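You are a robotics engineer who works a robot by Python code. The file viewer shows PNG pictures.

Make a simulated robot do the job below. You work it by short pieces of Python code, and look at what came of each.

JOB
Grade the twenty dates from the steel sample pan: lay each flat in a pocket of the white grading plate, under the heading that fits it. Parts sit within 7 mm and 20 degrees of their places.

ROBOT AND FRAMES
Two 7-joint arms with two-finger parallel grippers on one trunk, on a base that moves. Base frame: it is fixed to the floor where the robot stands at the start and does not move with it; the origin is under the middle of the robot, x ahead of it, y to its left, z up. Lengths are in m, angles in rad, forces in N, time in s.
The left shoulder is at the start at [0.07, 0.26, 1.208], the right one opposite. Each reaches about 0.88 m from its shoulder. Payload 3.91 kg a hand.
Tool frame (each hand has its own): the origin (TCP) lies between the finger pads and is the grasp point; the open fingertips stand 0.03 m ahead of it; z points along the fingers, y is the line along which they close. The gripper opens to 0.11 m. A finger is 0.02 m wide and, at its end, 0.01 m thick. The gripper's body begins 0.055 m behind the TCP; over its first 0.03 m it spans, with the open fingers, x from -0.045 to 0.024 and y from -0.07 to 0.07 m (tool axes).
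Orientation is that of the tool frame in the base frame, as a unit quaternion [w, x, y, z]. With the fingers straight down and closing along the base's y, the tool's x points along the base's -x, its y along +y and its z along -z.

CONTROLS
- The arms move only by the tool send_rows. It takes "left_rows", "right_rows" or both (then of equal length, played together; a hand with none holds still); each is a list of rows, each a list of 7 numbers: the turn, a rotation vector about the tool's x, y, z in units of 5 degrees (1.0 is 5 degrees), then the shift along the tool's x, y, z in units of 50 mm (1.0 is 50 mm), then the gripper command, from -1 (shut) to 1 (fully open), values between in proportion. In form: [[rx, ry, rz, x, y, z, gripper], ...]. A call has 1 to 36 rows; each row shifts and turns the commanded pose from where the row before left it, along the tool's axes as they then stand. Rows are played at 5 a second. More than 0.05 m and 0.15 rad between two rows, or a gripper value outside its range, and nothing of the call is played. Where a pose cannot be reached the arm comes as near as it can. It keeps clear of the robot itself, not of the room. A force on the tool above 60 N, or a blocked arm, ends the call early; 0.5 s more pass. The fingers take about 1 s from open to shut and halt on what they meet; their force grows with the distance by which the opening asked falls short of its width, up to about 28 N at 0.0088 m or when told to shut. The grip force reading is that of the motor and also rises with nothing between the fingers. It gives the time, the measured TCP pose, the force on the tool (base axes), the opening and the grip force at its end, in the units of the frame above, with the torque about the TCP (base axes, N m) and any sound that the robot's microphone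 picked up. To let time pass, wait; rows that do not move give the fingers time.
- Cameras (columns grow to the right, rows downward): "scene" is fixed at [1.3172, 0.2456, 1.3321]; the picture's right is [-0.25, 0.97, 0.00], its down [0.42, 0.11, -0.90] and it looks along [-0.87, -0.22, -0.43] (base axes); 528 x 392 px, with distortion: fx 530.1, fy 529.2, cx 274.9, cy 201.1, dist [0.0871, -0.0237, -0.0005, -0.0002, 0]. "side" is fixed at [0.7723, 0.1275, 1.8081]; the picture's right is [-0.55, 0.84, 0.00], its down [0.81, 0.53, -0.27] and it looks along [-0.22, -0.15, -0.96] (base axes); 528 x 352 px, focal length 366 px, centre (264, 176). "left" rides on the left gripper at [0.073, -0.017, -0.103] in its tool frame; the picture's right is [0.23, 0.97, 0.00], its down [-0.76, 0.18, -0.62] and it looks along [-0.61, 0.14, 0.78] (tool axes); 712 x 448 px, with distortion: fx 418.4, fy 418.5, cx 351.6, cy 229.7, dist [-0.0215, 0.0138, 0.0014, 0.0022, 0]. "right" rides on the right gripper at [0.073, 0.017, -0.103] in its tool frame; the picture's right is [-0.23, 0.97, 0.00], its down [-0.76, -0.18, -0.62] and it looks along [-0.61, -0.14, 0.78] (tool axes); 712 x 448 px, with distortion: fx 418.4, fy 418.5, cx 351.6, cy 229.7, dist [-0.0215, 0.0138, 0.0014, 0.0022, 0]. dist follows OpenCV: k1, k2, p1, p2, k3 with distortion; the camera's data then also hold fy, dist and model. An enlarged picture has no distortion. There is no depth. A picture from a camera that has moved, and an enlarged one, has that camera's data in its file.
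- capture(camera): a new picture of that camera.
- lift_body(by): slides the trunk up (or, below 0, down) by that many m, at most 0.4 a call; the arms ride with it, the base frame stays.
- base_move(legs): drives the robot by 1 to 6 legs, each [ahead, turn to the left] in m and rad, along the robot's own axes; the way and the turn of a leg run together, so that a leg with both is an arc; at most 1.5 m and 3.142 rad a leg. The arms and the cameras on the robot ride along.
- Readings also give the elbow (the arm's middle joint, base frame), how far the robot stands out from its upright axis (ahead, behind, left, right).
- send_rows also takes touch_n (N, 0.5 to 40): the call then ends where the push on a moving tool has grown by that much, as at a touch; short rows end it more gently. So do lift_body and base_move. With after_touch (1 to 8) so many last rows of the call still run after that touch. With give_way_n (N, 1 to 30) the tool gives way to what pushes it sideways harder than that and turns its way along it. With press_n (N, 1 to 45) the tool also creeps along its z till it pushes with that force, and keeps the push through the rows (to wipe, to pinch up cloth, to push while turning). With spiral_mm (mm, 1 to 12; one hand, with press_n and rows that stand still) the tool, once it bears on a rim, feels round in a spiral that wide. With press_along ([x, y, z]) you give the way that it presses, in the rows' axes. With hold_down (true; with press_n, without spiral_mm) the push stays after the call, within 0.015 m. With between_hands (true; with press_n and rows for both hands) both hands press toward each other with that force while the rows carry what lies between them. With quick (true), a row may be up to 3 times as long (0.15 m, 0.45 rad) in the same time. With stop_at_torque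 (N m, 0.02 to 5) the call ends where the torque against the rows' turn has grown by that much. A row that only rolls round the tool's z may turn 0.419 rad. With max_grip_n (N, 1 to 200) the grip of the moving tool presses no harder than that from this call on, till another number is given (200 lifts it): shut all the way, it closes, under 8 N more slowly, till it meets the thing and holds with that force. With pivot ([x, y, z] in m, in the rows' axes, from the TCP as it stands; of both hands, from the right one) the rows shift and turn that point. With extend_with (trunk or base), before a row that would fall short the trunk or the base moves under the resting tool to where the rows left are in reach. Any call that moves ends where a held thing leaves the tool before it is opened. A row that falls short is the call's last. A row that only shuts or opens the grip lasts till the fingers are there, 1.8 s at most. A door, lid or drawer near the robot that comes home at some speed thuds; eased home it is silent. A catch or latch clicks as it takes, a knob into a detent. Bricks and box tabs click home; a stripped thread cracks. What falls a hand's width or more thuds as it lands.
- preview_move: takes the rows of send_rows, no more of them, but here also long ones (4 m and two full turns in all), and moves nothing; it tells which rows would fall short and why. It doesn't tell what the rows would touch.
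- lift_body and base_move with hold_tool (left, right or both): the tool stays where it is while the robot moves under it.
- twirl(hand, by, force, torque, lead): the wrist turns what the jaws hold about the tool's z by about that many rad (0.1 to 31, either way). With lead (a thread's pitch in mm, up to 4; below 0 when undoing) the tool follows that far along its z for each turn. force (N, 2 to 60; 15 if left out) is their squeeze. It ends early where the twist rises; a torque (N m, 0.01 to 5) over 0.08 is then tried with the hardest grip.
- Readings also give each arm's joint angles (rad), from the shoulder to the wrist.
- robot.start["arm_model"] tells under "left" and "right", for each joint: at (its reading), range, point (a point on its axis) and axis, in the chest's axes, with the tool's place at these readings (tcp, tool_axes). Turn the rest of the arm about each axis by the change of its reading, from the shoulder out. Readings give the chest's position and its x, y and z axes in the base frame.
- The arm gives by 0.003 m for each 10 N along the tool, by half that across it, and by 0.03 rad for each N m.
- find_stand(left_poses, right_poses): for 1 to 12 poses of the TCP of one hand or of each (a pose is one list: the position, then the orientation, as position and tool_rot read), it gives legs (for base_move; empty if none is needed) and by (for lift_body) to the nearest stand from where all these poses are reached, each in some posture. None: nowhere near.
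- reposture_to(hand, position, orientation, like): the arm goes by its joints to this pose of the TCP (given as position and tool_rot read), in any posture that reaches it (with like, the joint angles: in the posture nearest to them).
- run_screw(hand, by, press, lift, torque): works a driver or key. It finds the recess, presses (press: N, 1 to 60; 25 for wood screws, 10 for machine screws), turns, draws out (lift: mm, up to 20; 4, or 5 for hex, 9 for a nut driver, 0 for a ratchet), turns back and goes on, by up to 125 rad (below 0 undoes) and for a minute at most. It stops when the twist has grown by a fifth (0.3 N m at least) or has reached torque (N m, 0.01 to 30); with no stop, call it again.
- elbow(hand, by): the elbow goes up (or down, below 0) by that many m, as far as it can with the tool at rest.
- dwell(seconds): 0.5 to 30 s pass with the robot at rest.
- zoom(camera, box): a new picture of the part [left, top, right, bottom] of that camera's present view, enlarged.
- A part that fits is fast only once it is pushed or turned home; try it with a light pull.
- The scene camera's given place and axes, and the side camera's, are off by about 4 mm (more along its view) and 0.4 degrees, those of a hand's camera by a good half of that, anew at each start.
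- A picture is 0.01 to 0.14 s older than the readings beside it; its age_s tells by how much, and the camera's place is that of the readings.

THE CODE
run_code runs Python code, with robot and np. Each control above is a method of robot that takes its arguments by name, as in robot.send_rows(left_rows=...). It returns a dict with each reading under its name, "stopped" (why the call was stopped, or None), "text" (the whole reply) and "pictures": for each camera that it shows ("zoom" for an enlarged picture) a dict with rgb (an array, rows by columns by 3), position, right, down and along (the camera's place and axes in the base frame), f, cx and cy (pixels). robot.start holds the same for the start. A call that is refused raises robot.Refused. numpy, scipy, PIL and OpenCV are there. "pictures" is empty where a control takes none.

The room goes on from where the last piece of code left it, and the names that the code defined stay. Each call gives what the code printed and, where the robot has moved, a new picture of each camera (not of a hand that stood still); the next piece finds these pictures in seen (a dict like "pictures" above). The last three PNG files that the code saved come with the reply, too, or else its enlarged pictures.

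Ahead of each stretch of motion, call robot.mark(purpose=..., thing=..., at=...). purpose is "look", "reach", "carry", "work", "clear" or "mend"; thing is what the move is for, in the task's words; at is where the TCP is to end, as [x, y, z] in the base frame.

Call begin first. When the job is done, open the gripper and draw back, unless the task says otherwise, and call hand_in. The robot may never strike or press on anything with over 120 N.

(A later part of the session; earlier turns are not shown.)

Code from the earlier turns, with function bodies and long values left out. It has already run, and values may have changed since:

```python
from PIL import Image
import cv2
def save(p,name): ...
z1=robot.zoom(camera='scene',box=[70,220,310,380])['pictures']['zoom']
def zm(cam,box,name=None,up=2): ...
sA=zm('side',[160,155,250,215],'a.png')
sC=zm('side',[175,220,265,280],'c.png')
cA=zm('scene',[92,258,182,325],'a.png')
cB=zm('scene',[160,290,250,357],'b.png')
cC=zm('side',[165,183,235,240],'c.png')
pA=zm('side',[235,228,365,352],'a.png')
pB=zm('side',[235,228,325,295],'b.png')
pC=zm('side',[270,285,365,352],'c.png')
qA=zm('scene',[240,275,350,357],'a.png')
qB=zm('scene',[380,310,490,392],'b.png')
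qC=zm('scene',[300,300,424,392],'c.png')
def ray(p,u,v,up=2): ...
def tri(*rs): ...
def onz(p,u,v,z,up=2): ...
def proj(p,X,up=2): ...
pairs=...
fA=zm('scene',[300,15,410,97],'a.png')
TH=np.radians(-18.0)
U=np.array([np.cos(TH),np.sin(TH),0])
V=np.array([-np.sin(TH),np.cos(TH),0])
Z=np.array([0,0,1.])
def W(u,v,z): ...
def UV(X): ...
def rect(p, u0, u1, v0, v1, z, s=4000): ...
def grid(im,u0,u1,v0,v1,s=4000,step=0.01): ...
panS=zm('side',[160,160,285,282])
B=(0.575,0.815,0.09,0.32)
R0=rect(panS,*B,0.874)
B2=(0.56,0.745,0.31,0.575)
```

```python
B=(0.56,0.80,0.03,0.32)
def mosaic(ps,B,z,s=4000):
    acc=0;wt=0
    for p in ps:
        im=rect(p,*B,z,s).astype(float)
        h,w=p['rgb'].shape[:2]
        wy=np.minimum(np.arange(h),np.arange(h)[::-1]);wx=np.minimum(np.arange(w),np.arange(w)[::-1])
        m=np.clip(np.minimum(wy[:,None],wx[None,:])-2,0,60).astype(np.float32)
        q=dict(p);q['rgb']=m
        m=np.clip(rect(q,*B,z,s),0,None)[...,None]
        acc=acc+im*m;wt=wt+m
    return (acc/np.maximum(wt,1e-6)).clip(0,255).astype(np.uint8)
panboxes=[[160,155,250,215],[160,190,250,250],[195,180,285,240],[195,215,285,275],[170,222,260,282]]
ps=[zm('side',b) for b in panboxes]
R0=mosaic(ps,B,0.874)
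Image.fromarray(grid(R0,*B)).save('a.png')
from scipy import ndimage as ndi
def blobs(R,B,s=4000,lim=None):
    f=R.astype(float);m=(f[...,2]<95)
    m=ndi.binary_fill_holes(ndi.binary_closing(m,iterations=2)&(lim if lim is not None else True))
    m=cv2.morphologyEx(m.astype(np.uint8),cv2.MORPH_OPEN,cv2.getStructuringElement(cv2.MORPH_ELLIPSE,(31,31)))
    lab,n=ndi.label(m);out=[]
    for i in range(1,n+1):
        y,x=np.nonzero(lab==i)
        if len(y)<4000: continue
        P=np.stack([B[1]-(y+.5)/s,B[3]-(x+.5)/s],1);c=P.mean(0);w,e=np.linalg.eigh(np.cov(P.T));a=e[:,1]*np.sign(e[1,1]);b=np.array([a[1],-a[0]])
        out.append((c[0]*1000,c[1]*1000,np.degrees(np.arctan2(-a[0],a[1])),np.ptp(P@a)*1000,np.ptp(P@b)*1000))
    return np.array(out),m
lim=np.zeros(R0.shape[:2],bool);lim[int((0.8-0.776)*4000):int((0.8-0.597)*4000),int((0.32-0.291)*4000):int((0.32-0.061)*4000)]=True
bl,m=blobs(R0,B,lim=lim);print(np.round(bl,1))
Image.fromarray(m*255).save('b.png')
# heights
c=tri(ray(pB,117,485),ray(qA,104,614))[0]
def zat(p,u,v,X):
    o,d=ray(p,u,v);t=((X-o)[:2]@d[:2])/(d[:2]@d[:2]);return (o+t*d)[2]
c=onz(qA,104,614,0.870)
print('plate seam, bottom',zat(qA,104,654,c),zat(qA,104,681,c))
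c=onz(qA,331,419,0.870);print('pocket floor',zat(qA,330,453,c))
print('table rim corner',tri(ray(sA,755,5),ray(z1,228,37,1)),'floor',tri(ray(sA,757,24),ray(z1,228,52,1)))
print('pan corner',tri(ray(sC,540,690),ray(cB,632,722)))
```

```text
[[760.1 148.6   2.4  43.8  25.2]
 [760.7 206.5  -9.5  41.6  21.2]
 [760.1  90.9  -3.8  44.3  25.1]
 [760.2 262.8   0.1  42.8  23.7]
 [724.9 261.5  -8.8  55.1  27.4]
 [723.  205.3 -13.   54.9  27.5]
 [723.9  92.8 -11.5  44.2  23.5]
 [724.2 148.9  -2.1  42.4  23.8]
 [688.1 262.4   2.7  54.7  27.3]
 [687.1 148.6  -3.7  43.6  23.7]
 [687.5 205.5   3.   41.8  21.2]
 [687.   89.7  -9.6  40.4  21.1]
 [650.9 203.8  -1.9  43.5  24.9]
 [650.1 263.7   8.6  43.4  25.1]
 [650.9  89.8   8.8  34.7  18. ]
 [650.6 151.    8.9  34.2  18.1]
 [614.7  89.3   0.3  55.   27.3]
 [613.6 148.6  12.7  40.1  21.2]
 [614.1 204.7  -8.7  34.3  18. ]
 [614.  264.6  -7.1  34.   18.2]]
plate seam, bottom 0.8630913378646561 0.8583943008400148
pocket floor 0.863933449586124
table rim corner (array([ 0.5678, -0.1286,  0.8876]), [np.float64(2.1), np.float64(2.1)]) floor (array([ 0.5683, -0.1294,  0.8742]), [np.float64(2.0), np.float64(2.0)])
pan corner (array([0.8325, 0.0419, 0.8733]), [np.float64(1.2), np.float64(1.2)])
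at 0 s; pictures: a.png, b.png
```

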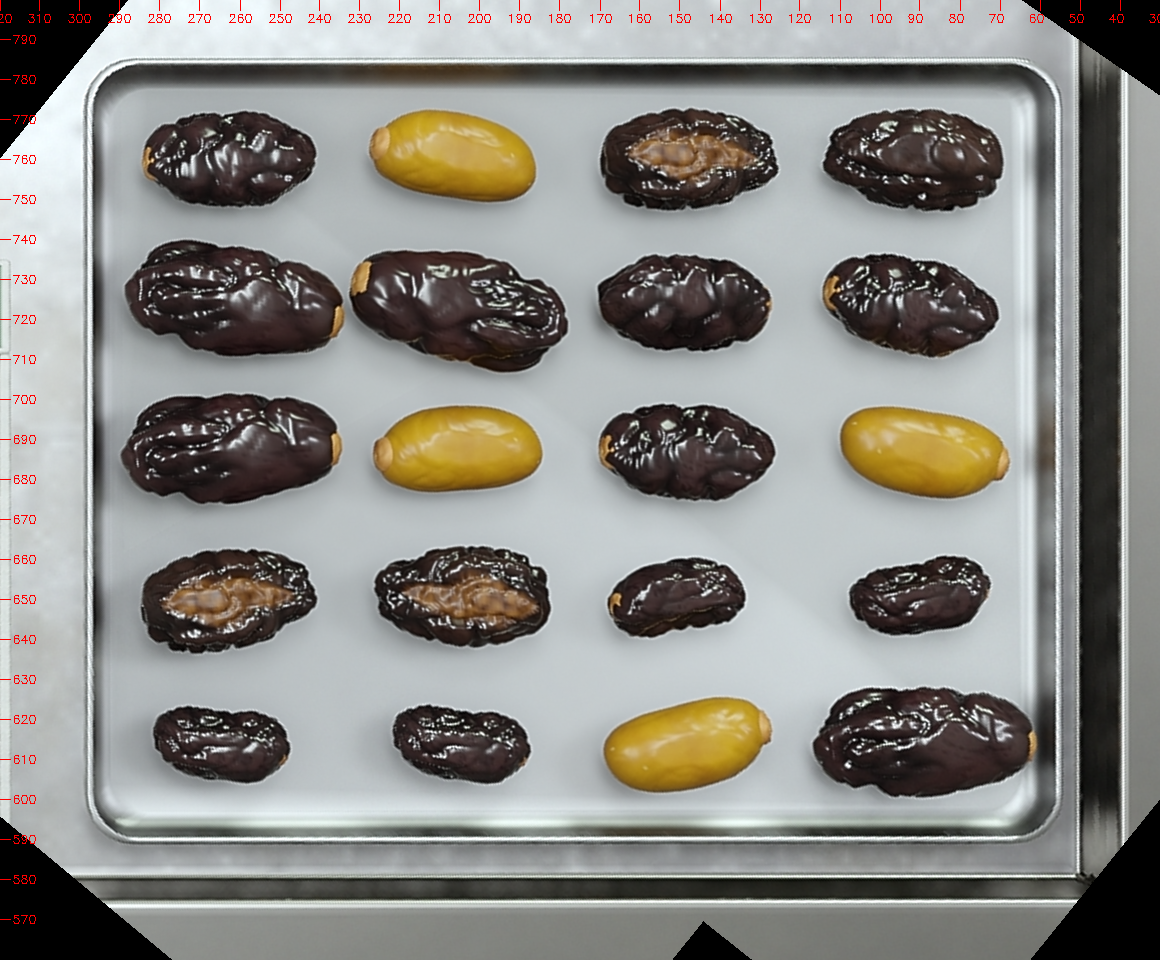

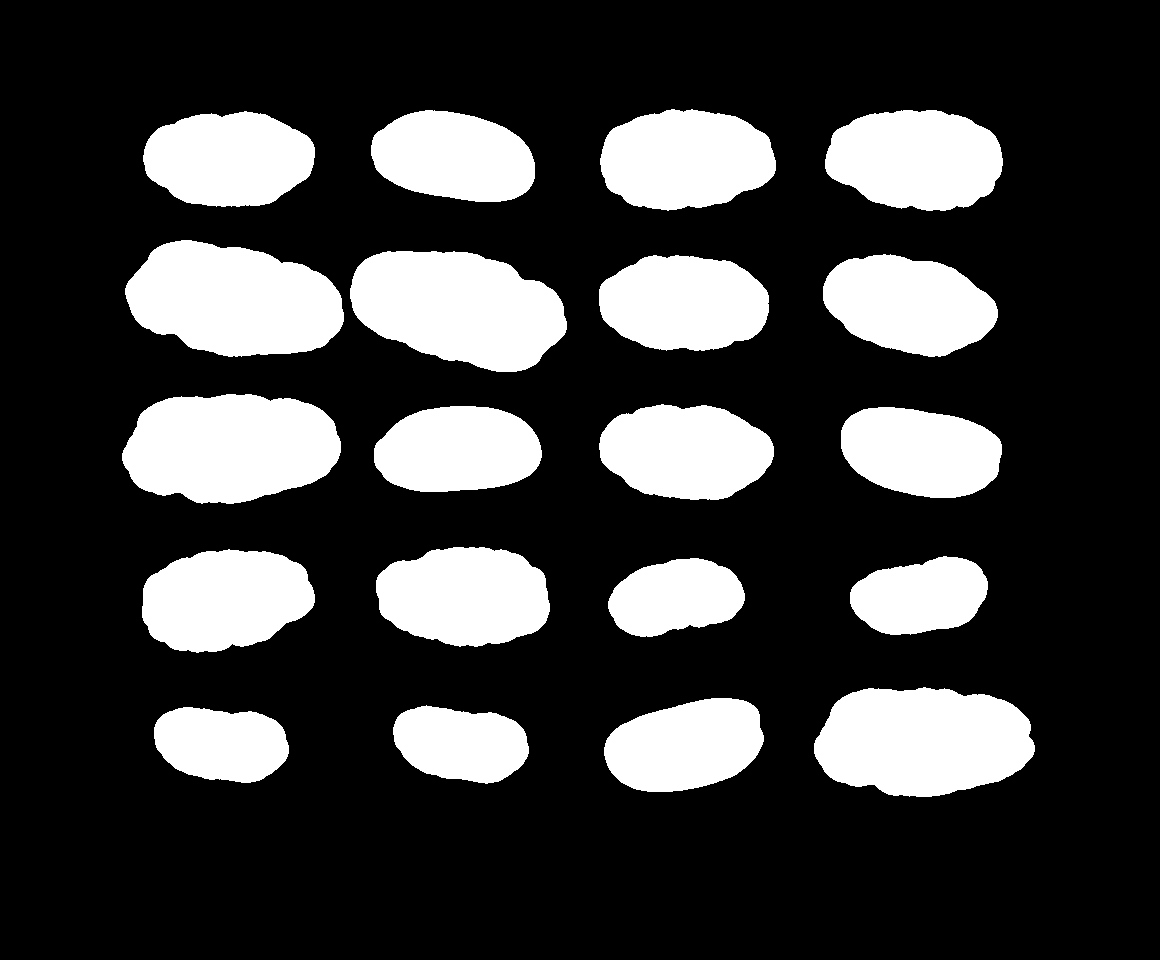

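```python
from scipy.spatial.transform import Rotation as Rot
def q2R(q): return Rot.from_quat([q[1],q[2],q[3],q[0]]).as_matrix()
def R2q(R): q=Rot.from_matrix(R).as_quat();return [q[3],q[0],q[1],q[2]]
st=robot.start
def tipc(r,w=0.01,hand='left'):
    R=q2R(r[hand+'_tool_rot']);p=np.array(r[hand+'_position']);g=r[hand+'_finger_gap']/2
    return np.array([p+R@np.array([sx*w,sy*(g+t),0.03]) for sy in(-1,1) for t in (0,0.01) for sx in(-1,1)])
def show(p,name,pts=None,up=2):
    im=cv2.resize(p['rgb'],None,fx=up,fy=up,interpolation=cv2.INTER_CUBIC)
    if pts is not None:
        for x,y in proj(p,pts,up):
            if abs(x)<1e4 and abs(y)<1e4: cv2.circle(im,(int(round(x)),int(round(y))),3,(255,0,0),1)
    Image.fromarray(im).save(name)
hA=zm('left',[110,85,250,173]);hB=zm('left',[460,160,600,248])
show(hA,'a.png',tipc(st),1.5);show(hB,'b.png',tipc(st),1.5);show(fA,'c.png',tipc(st))
print({k:v for k,v in hA.items() if k!='rgb'},hA['rgb'].shape)
r=robot.capture(camera='left');print(r.keys());print({k:v for k,v in r['pictures']['left'].items() if k!='rgb'})
print(repr(st['left_position']),repr(st['left_tool_rot']), list(hA['position']))
```

```text
{'position': array([0.2889, 0.1236, 1.2318]), 'right': array([-0.2297,  0.9733,  0.0004]), 'down': array([0.7609, 0.1793, 0.6236]), 'along': array([ 0.6068,  0.1436, -0.7817]), 'f': 2088.6, 'cx': 1220.8, 'cy': 732.0, 'age_s': 0.07} (449, 712, 3)
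dict_keys(['stopped', 'text', 'taken', 'pictures'])
{'position': array([0.2889, 0.1236, 1.2318]), 'right': array([-0.2297,  0.9733,  0.0004]), 'down': array([0.7609, 0.1793, 0.6236]), 'along': array([ 0.6068,  0.1436, -0.7817]), 'f': 418.4, 'cx': 351.6, 'cy': 229.7, 'fy': 418.5, 'dist': array([-0.0215,  0.0138,  0.0014,  0.0022,  0.    ]), 'model': 'radial', 'age_s': 0.07}
[0.3606, 0.1393, 1.1284] [0.0, -0.001, 1.0, 0.0] [np.float64(0.2889), np.float64(0.1236), np.float64(1.2318)]
at 0 s; pictures: a.png, b.png, c.png
```

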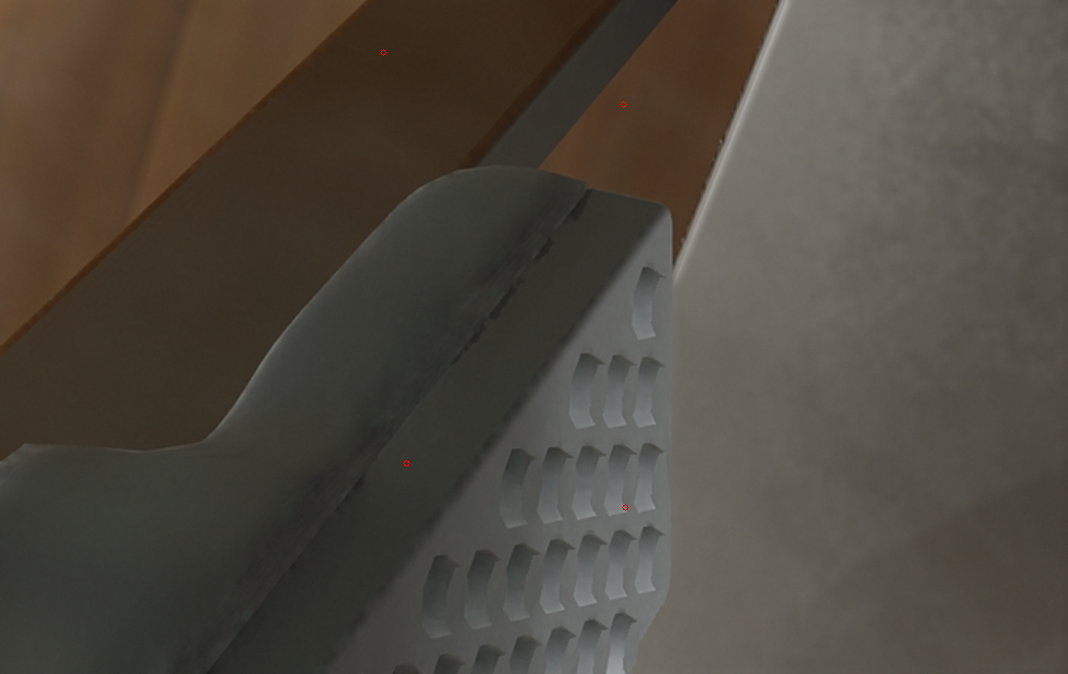

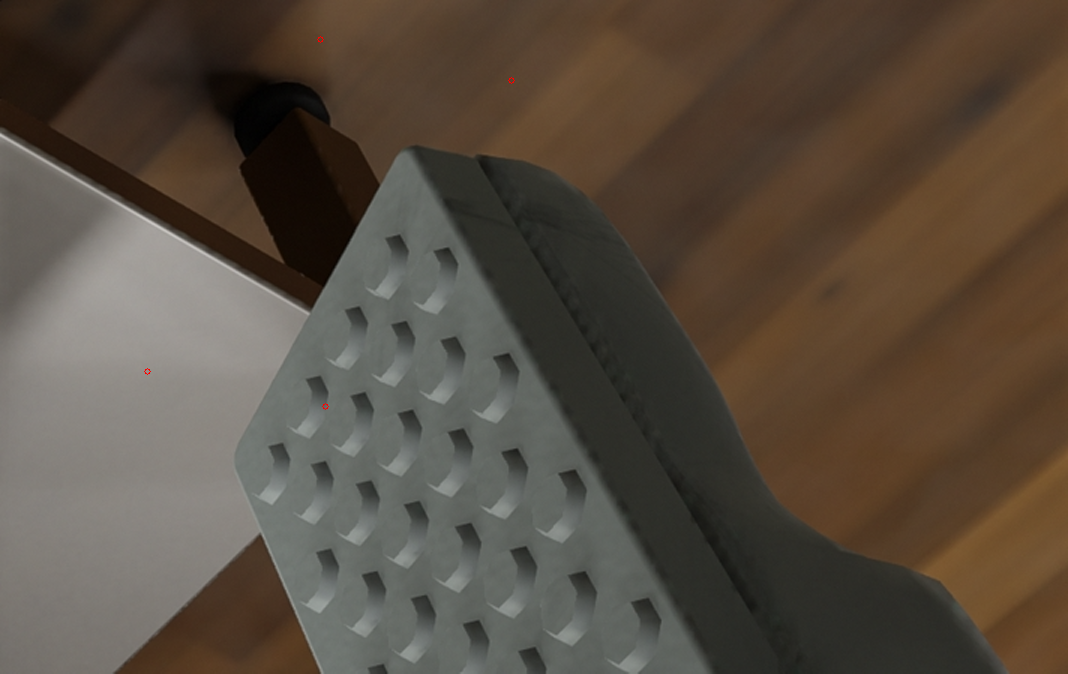

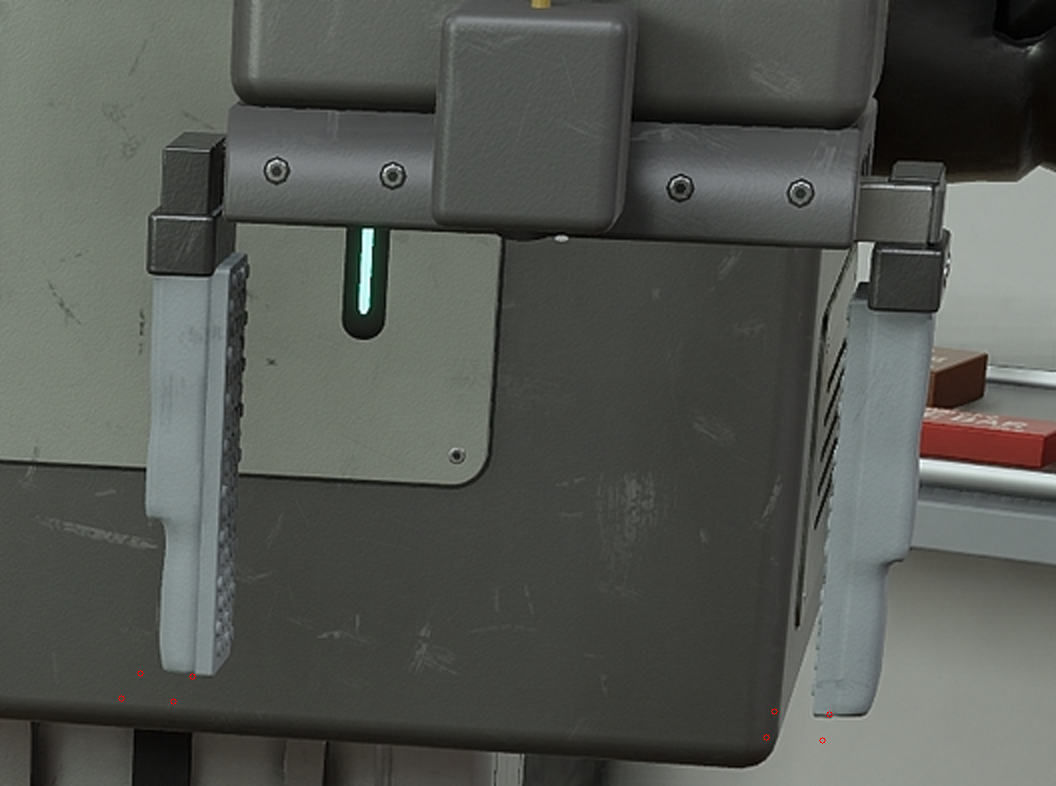

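```python
Rdown=np.diag([-1.,1,-1])
def Rz(a): return Rot.from_rotvec([0,0,a]).as_matrix()
def Rg(deg=0,tilt=0):
    R=Rz(TH+np.pi/2+np.radians(deg))@Rdown
    return R@Rot.from_rotvec([np.radians(tilt),0,0]).as_matrix()
print(Rg())
poses=[list(W(u,v,z))+R2q(Rg()) for u,v,z in [(0.76,0.09,0.9),(0.76,0.265,0.9),(0.614,0.09,0.9),(0.6,0.34,0.9),(0.6,0.535,0.9),(0.695,0.535,0.9),(0.6,0.3,0.97)]]
print(robot.find_stand(left_poses=[[float(x) for x in p] for p in poses])['text'])
show(zm('side',[200,100,400,300]),'a.png')
print('table edge',UV(onz(pA,530,0,0.888)),UV(onz(pA,1056,630,0.888)))
```

```text
[[-0.309  -0.9511  0.    ]
 [-0.9511  0.309   0.    ]
 [ 0.      0.     -1.    ]]
legs: [[0.0, -0.321], [0.2372, 0.0], [0.0, 0.321]]
by: 0.0
table edge [0.549  0.3244 0.888 ] [0.5488 0.6556 0.888 ]
at 0 s; pictures: scene, side, a.png
```

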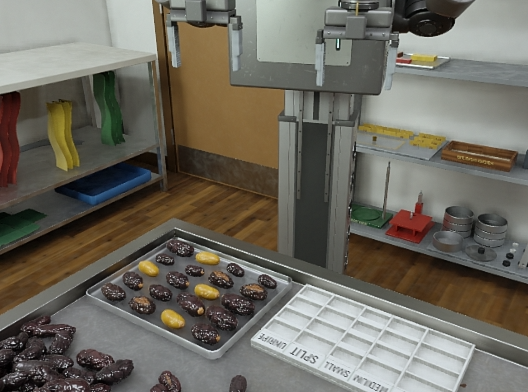

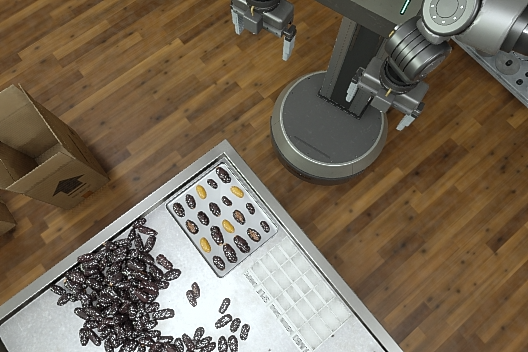

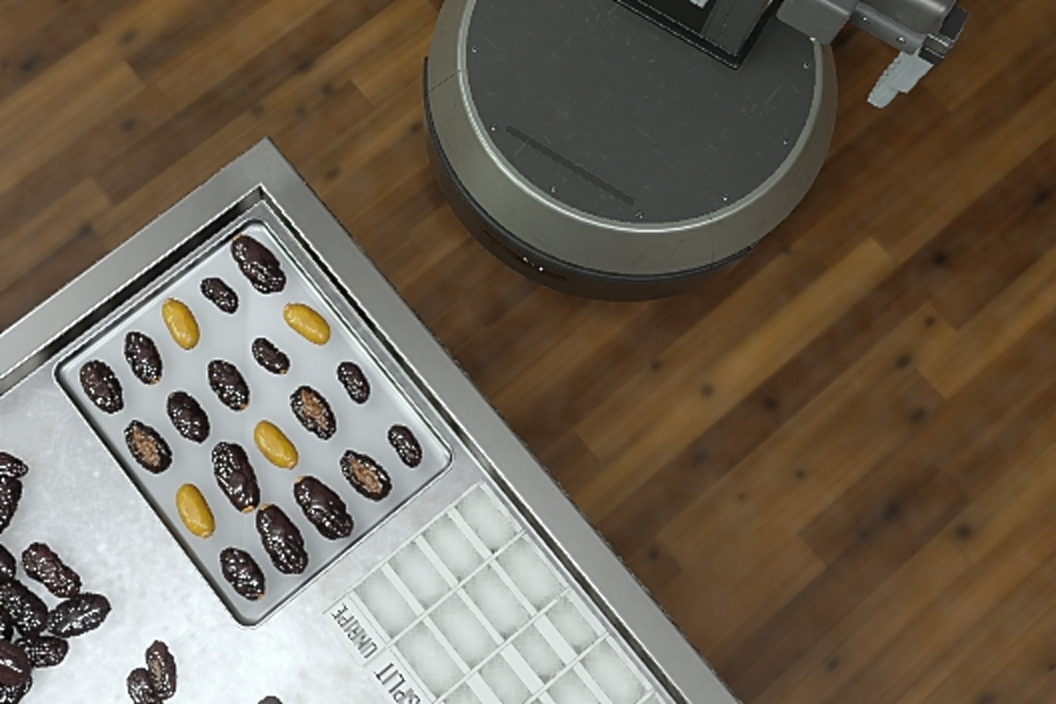

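```python
plateboxes=[[235,228,325,288],[240,255,330,315],[270,262,360,322],[265,292,355,352]]
pl0=[zm('side',b) for b in plateboxes]
scpan=[[80,250,190,332],[130,228,240,310],[190,245,300,327],[150,285,260,367]]
sc0=[zm('scene',b) for b in scpan]
robot.mark(purpose='reach',thing='dates in the steel sample pan',at=[0.573,-0.008,1.128])
r=robot.base_move(legs=[[0.19,-0.314]]);print(r['text']);cur=r
```

```text
clock: 2.2
left_position: [0.5719, -0.004, 1.1281]
left_tool_rot: [0.001, 0.154, 0.988, -0.001]
left_force: [-0.6, -0.2, -0.5]
left_torque: [0.03, -0.03, -0.01]
left_finger_gap: 0.11
left_grip_force: 0.0
left_joint angles: [2.271, 0.415, -1.702, 2.342, -1.211, 0.562, -2.721]
left_elbow: [0.638, 0.2334, 1.4346]
right_position: [0.4872, -0.2723, 1.1447]
right_tool_rot: [0.0, 0.155, 0.988, -0.001]
right_force: [-0.1, 0.2, 1.0]
right_torque: [0.02, -0.05, 0.02]
right_finger_gap: 0.1101
right_grip_force: 0.0
right_joint angles: [2.129, 0.419, -1.436, 2.32, -1.459, 0.614, -2.742]
right_elbow: [0.4215, -0.5113, 1.3984]
trunk travel left (down, up): [-0.718, 0.222]
robot x, y, heading: [0.1854, -0.033, -0.313]
stands out: [0.451, 0.284, 0.454, 0.454]
chest position: [0.1872, -0.0296, 1.2078]
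chest axes: [[0.952, -0.3061, 0.001], [0.3061, 0.952, -0.0004], [-0.0009, 0.0007, 1.0]]
at 2 s; pictures: scene, right, left, side, 038_zoom.png, 039_zoom.png, 040_zoom.png
```

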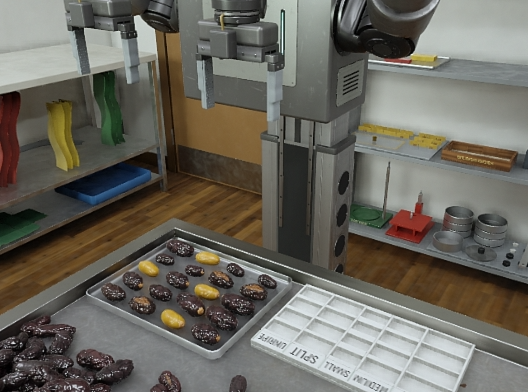

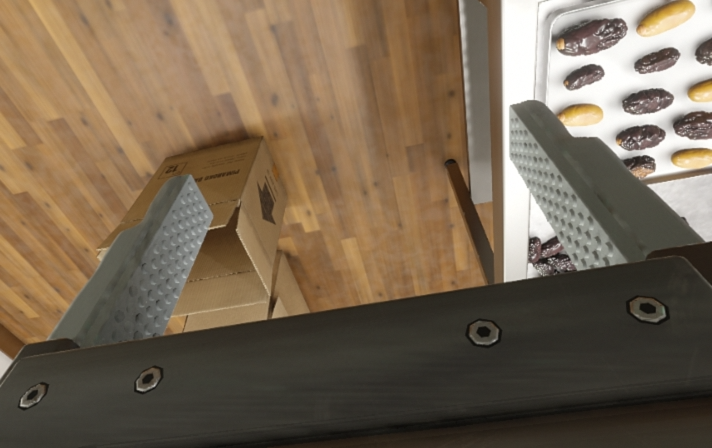

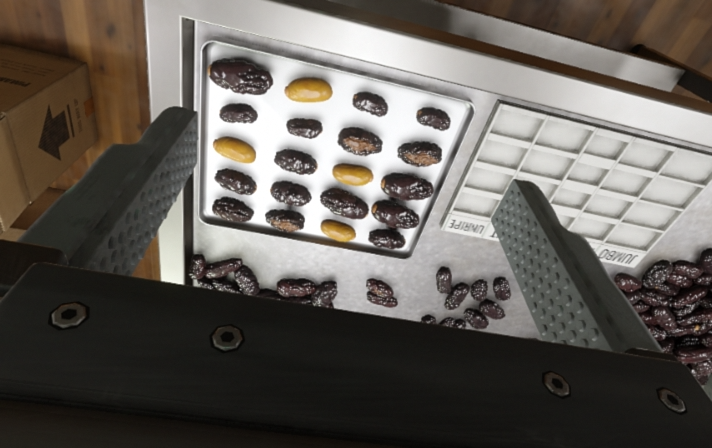

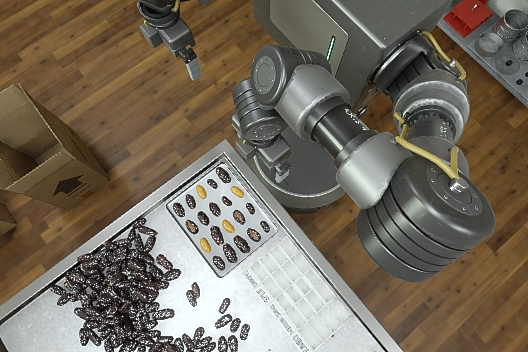

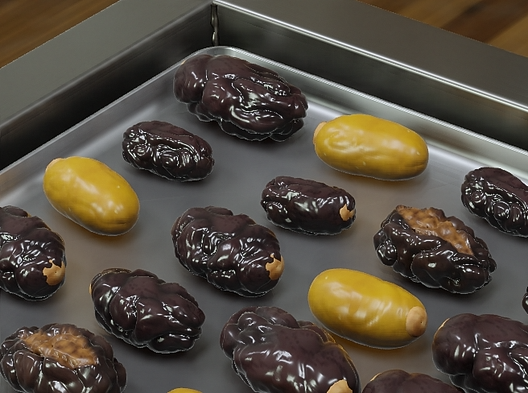

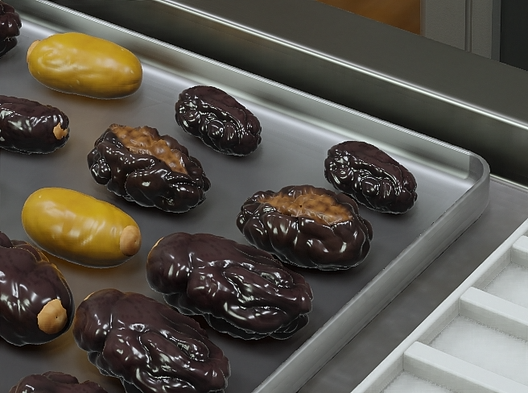

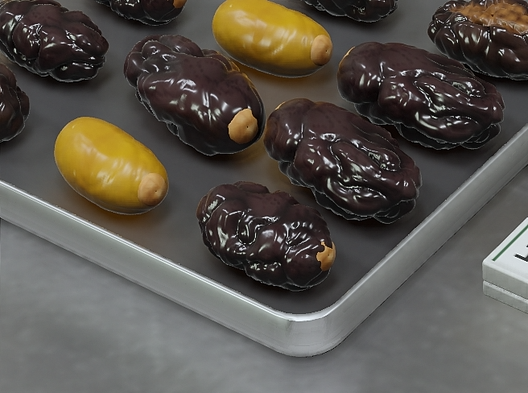

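```python
r1=cur
h1A=zm('left',[190,40,490,260]);h1B=zm('left',[430,90,712,275]);f1=zm('scene',[180,45,300,134])
show(h1A,'a.png',None,1.5);show(h1B,'b.png',None,1.5);show(f1,'c.png')
```

```text
at 2 s; pictures: a.png, b.png, c.png
```

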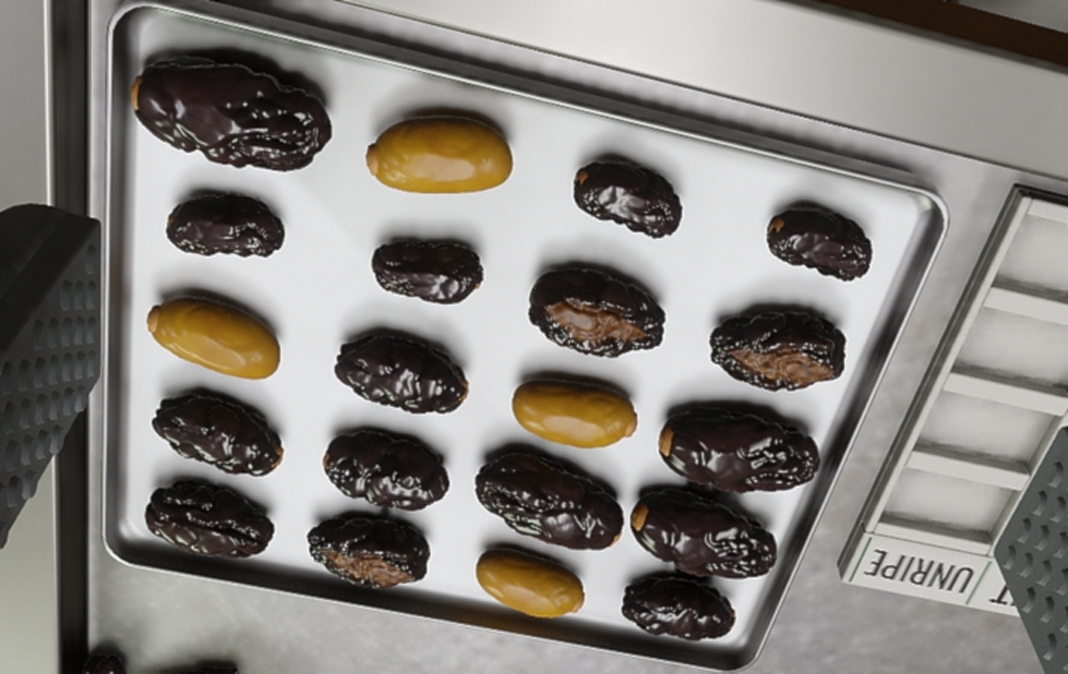

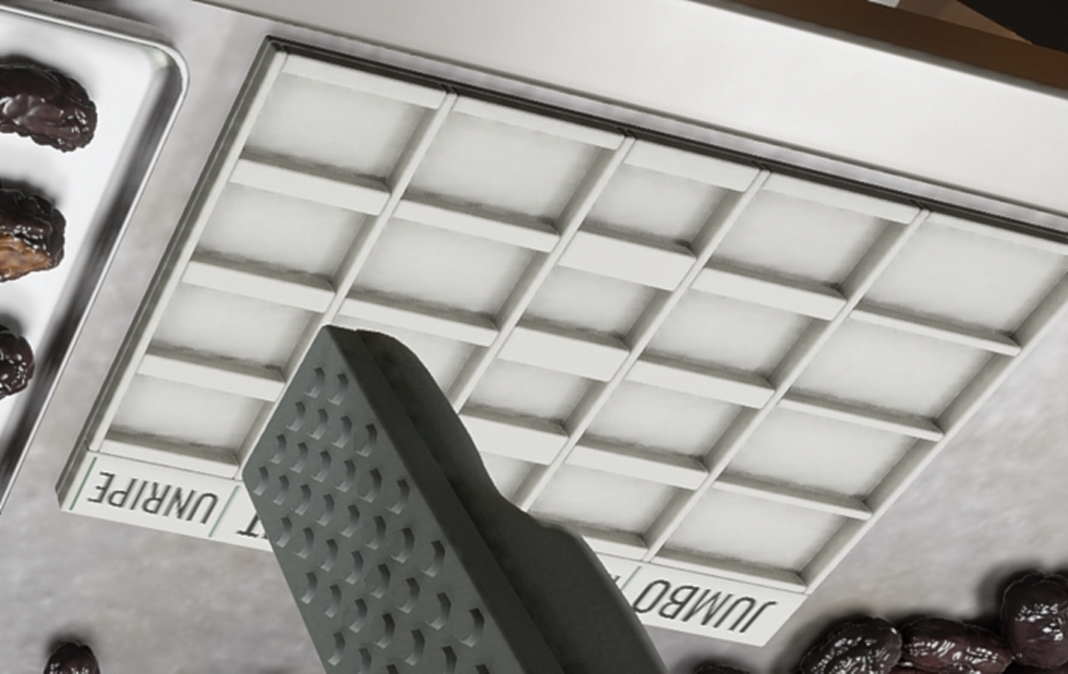

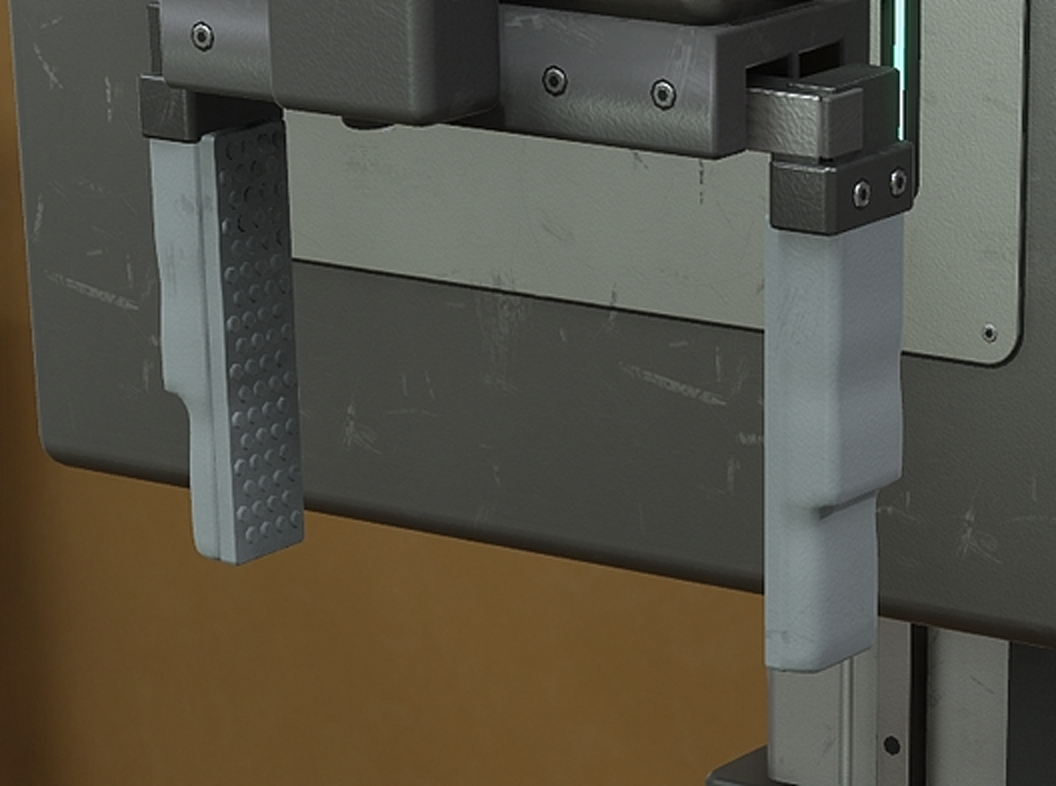

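```python
def pose(r): return np.array(r['left_position'],float),q2R(r['left_tool_rot'])
def gcmd(gap): return float(np.clip(2*gap/0.11-1,-1,1))
def mkrows(p0,R0_,seq):
    rows=[];p=p0;R=R0_
    for p1,R1,g in seq:
        rv=Rot.from_matrix(R.T@R1).as_rotvec();d=R.T@(p1-p)
        assert np.linalg.norm(rv)<0.15 and np.linalg.norm(d)<0.05,(rv,d)
        rows.append([float(x) for x in list(np.degrees(rv)/5)+list(d/0.05)]+[gcmd(g)]);p,R=p1,R1
    return rows
def slerp(Ra,Rb,t): return Ra@Rot.from_rotvec(t*Rot.from_matrix(Ra.T@Rb).as_rotvec()).as_matrix()
def sm(t): t=np.clip(t,0,1);return t*t*(3-2*t)
def brief(r):
    p,R=pose(r);e=np.degrees(Rot.from_matrix(R@Rg().T).as_rotvec())
    print('t',r['clock'],'uvz',np.round(UV(p)*1000,1),'rot(u,v,z)',np.round(UV(e),2),'gap',r['left_finger_gap'],'gf',r['left_grip_force'],'F',r['left_force'],'stop',r['stopped'],[l for l in r['text'].split('\n') if 'sound' in l.lower() or 'heard' in l.lower()])
p0,Ra=pose(cur);p1=W(0.614,0.2646,0.94);Rb=Rg(-7.1)
n=14;seq=[]
for i in range(1,n+1):
    t=i/n;s=0.7*t+0.3*sm(t)
    p=p0+(p1-p0)*np.array([sm(t*1.15),sm(t*1.15),sm(t)])
    seq.append((p,slerp(Ra,Rb,s),0.11+(0.026-0.11)*min(1,t*1.6)))
rows=mkrows(p0,Ra,seq)
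print(robot.preview_move(left_rows=rows)['text'])
```

```text
every row is in reach
at 2 s; pictures: scene, side
```

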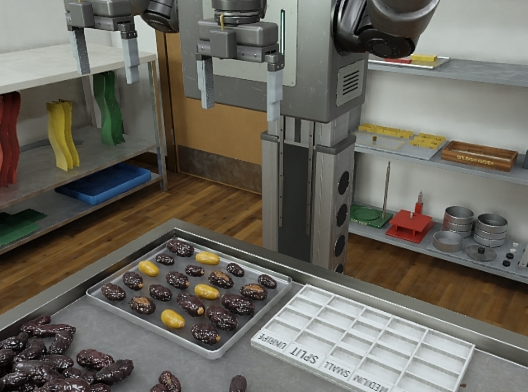

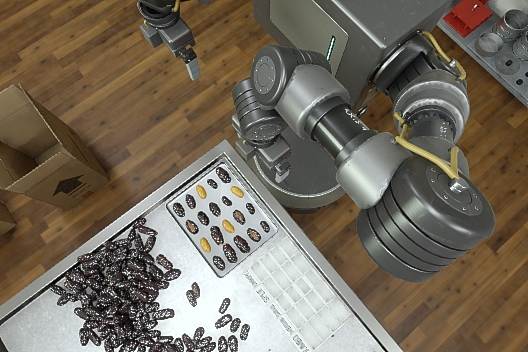

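```python
robot.mark(purpose='reach',thing='small date',at=[float(x) for x in W(0.614,0.2646,0.895)])
cur=robot.send_rows(left_rows=rows);brief(cur);print(cur['text'])
r2=cur
h2=zm('left',[150,0,600,283]);f2=zm('scene',[215,235,325,317]);s2=zm('side',[215,180,320,250])
show(h2,'a.png',None,1.5);show(f2,'b.png');show(s2,'c.png')
```

```text
t 5.3 uvz [615.7 262.4 940. ] rot(u,v,z) [-0.05  0.32 -7.42] gap 0.0257 gf 0.2 F [-0.3, -0.2, -0.5] stop None []
clock: 5.3
left_position: [0.6667, 0.0593, 0.94]
left_tool_rot: [-0.002, -0.534, 0.845, 0.002]
left_force: [-0.3, -0.2, -0.5]
left_torque: [0.0, -0.01, 0.01]
left_finger_gap: 0.0257
left_grip_force: 0.2
left_joint angles: [1.854, 0.593, -2.009, 2.194, -1.213, 0.037, -1.717]
left_elbow: [0.6967, 0.281, 1.2877]
right_position: [0.4871, -0.2738, 1.1448]
right_tool_rot: [-0.001, 0.155, 0.988, -0.001]
right_force: [-0.5, -0.4, 0.0]
right_torque: [0.0, 0.01, 0.0]
right_finger_gap: 0.1101
right_grip_force: 0.1
right_joint angles: [2.128, 0.419, -1.438, 2.321, -1.459, 0.614, -2.74]
right_elbow: [0.4215, -0.5113, 1.3984]
left joints allow a turn about the tool's z of: [1.222, -4.712]
trunk travel left (down, up): [-0.718, 0.222]
robot x, y, heading: [0.1853, -0.033, -0.313]
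stands out: [0.488, 0.284, 0.525, 0.454]
chest position: [0.1877, -0.0298, 1.2084]
chest axes: [[0.952, -0.3062, -0.0003], [0.3062, 0.952, -0.0001], [0.0003, 0.0, 1.0]]
at 5 s; pictures: scene, left, side, a.png, b.png, c.png
```

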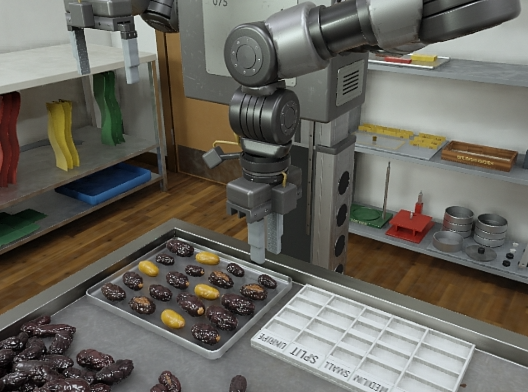

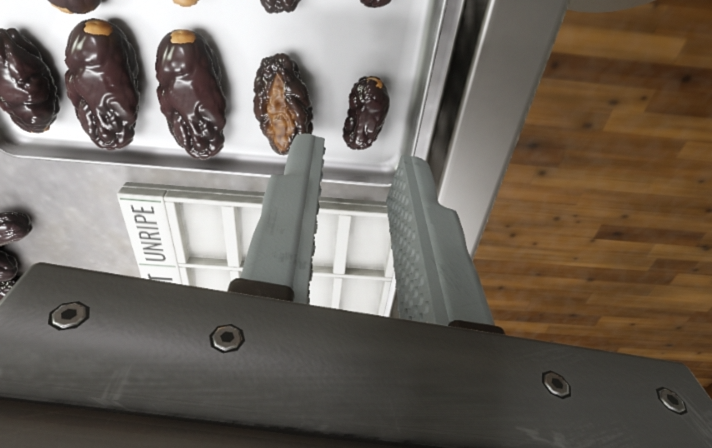

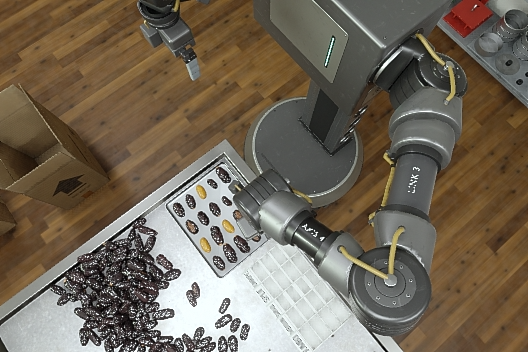

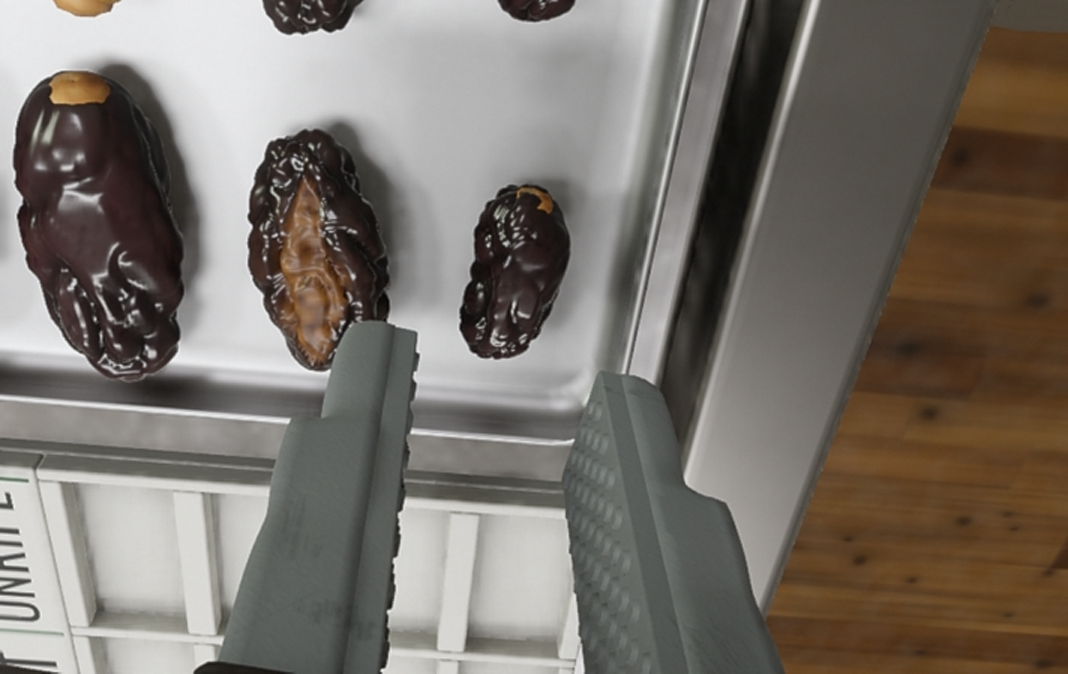

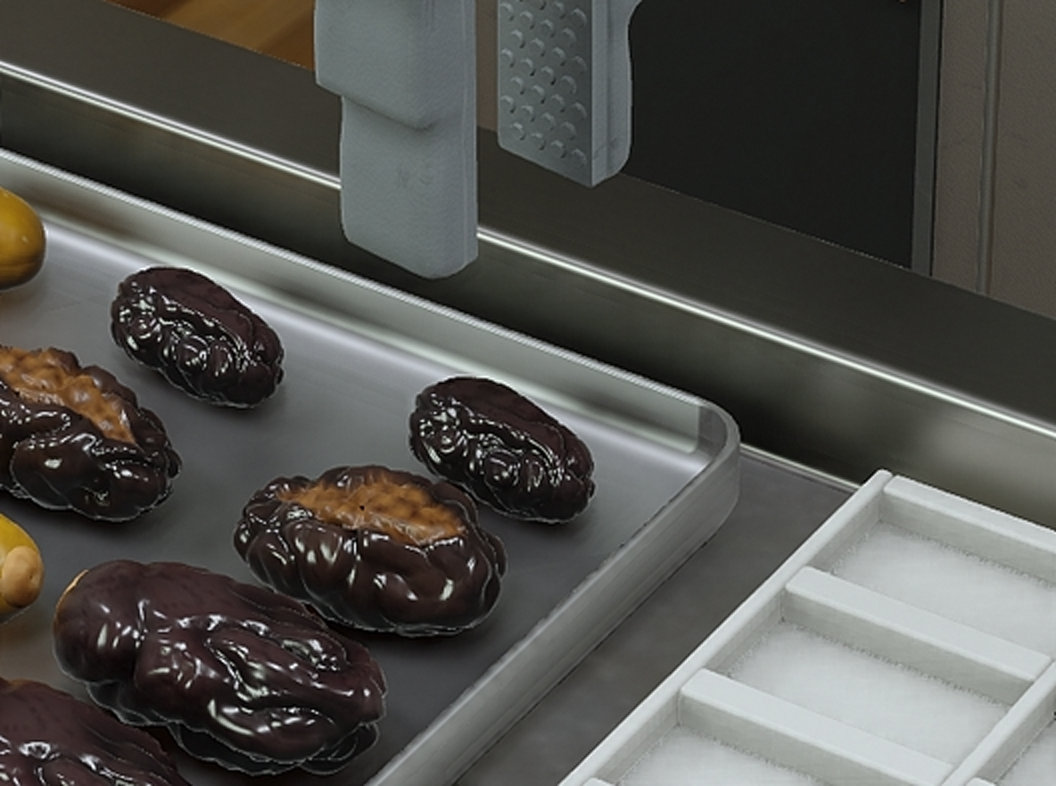

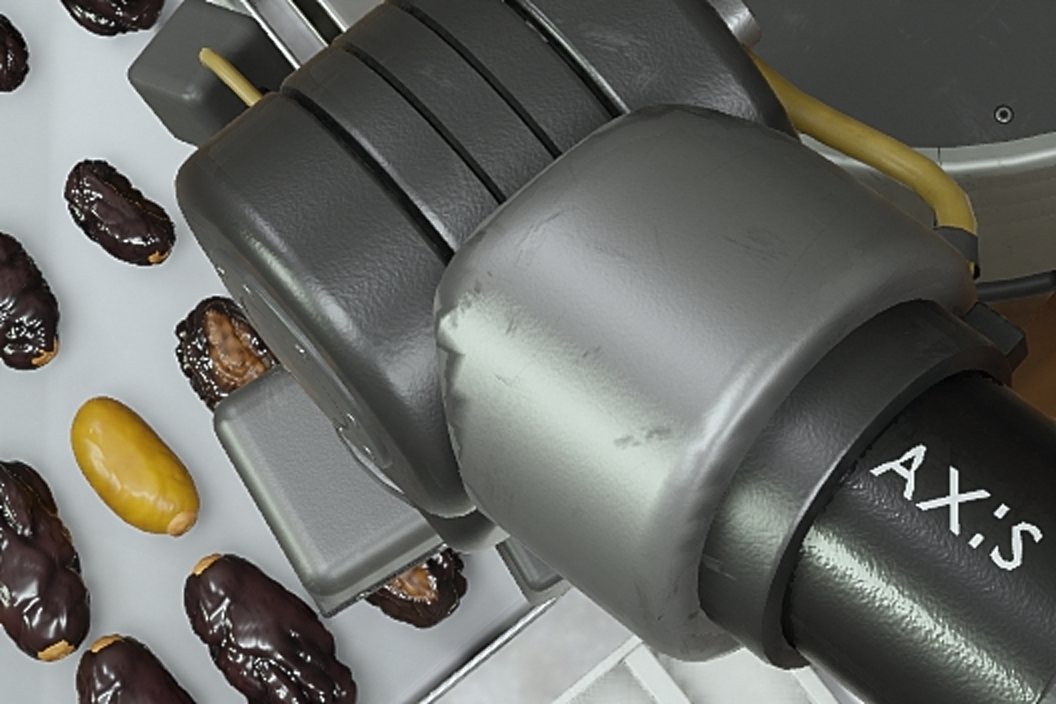

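```python
h2b=zm('left',[270,115,450,228]);h2c=zm('left',[100,165,280,278]);h2d=zm('left',[0,0,400,252])
show(h2b,'a.png',None,1.5);show(h2c,'b.png',None,1.5);show(h2d,'c.png',None,1.5)
```

```text
at 5 s; pictures: a.png, b.png, c.png
```

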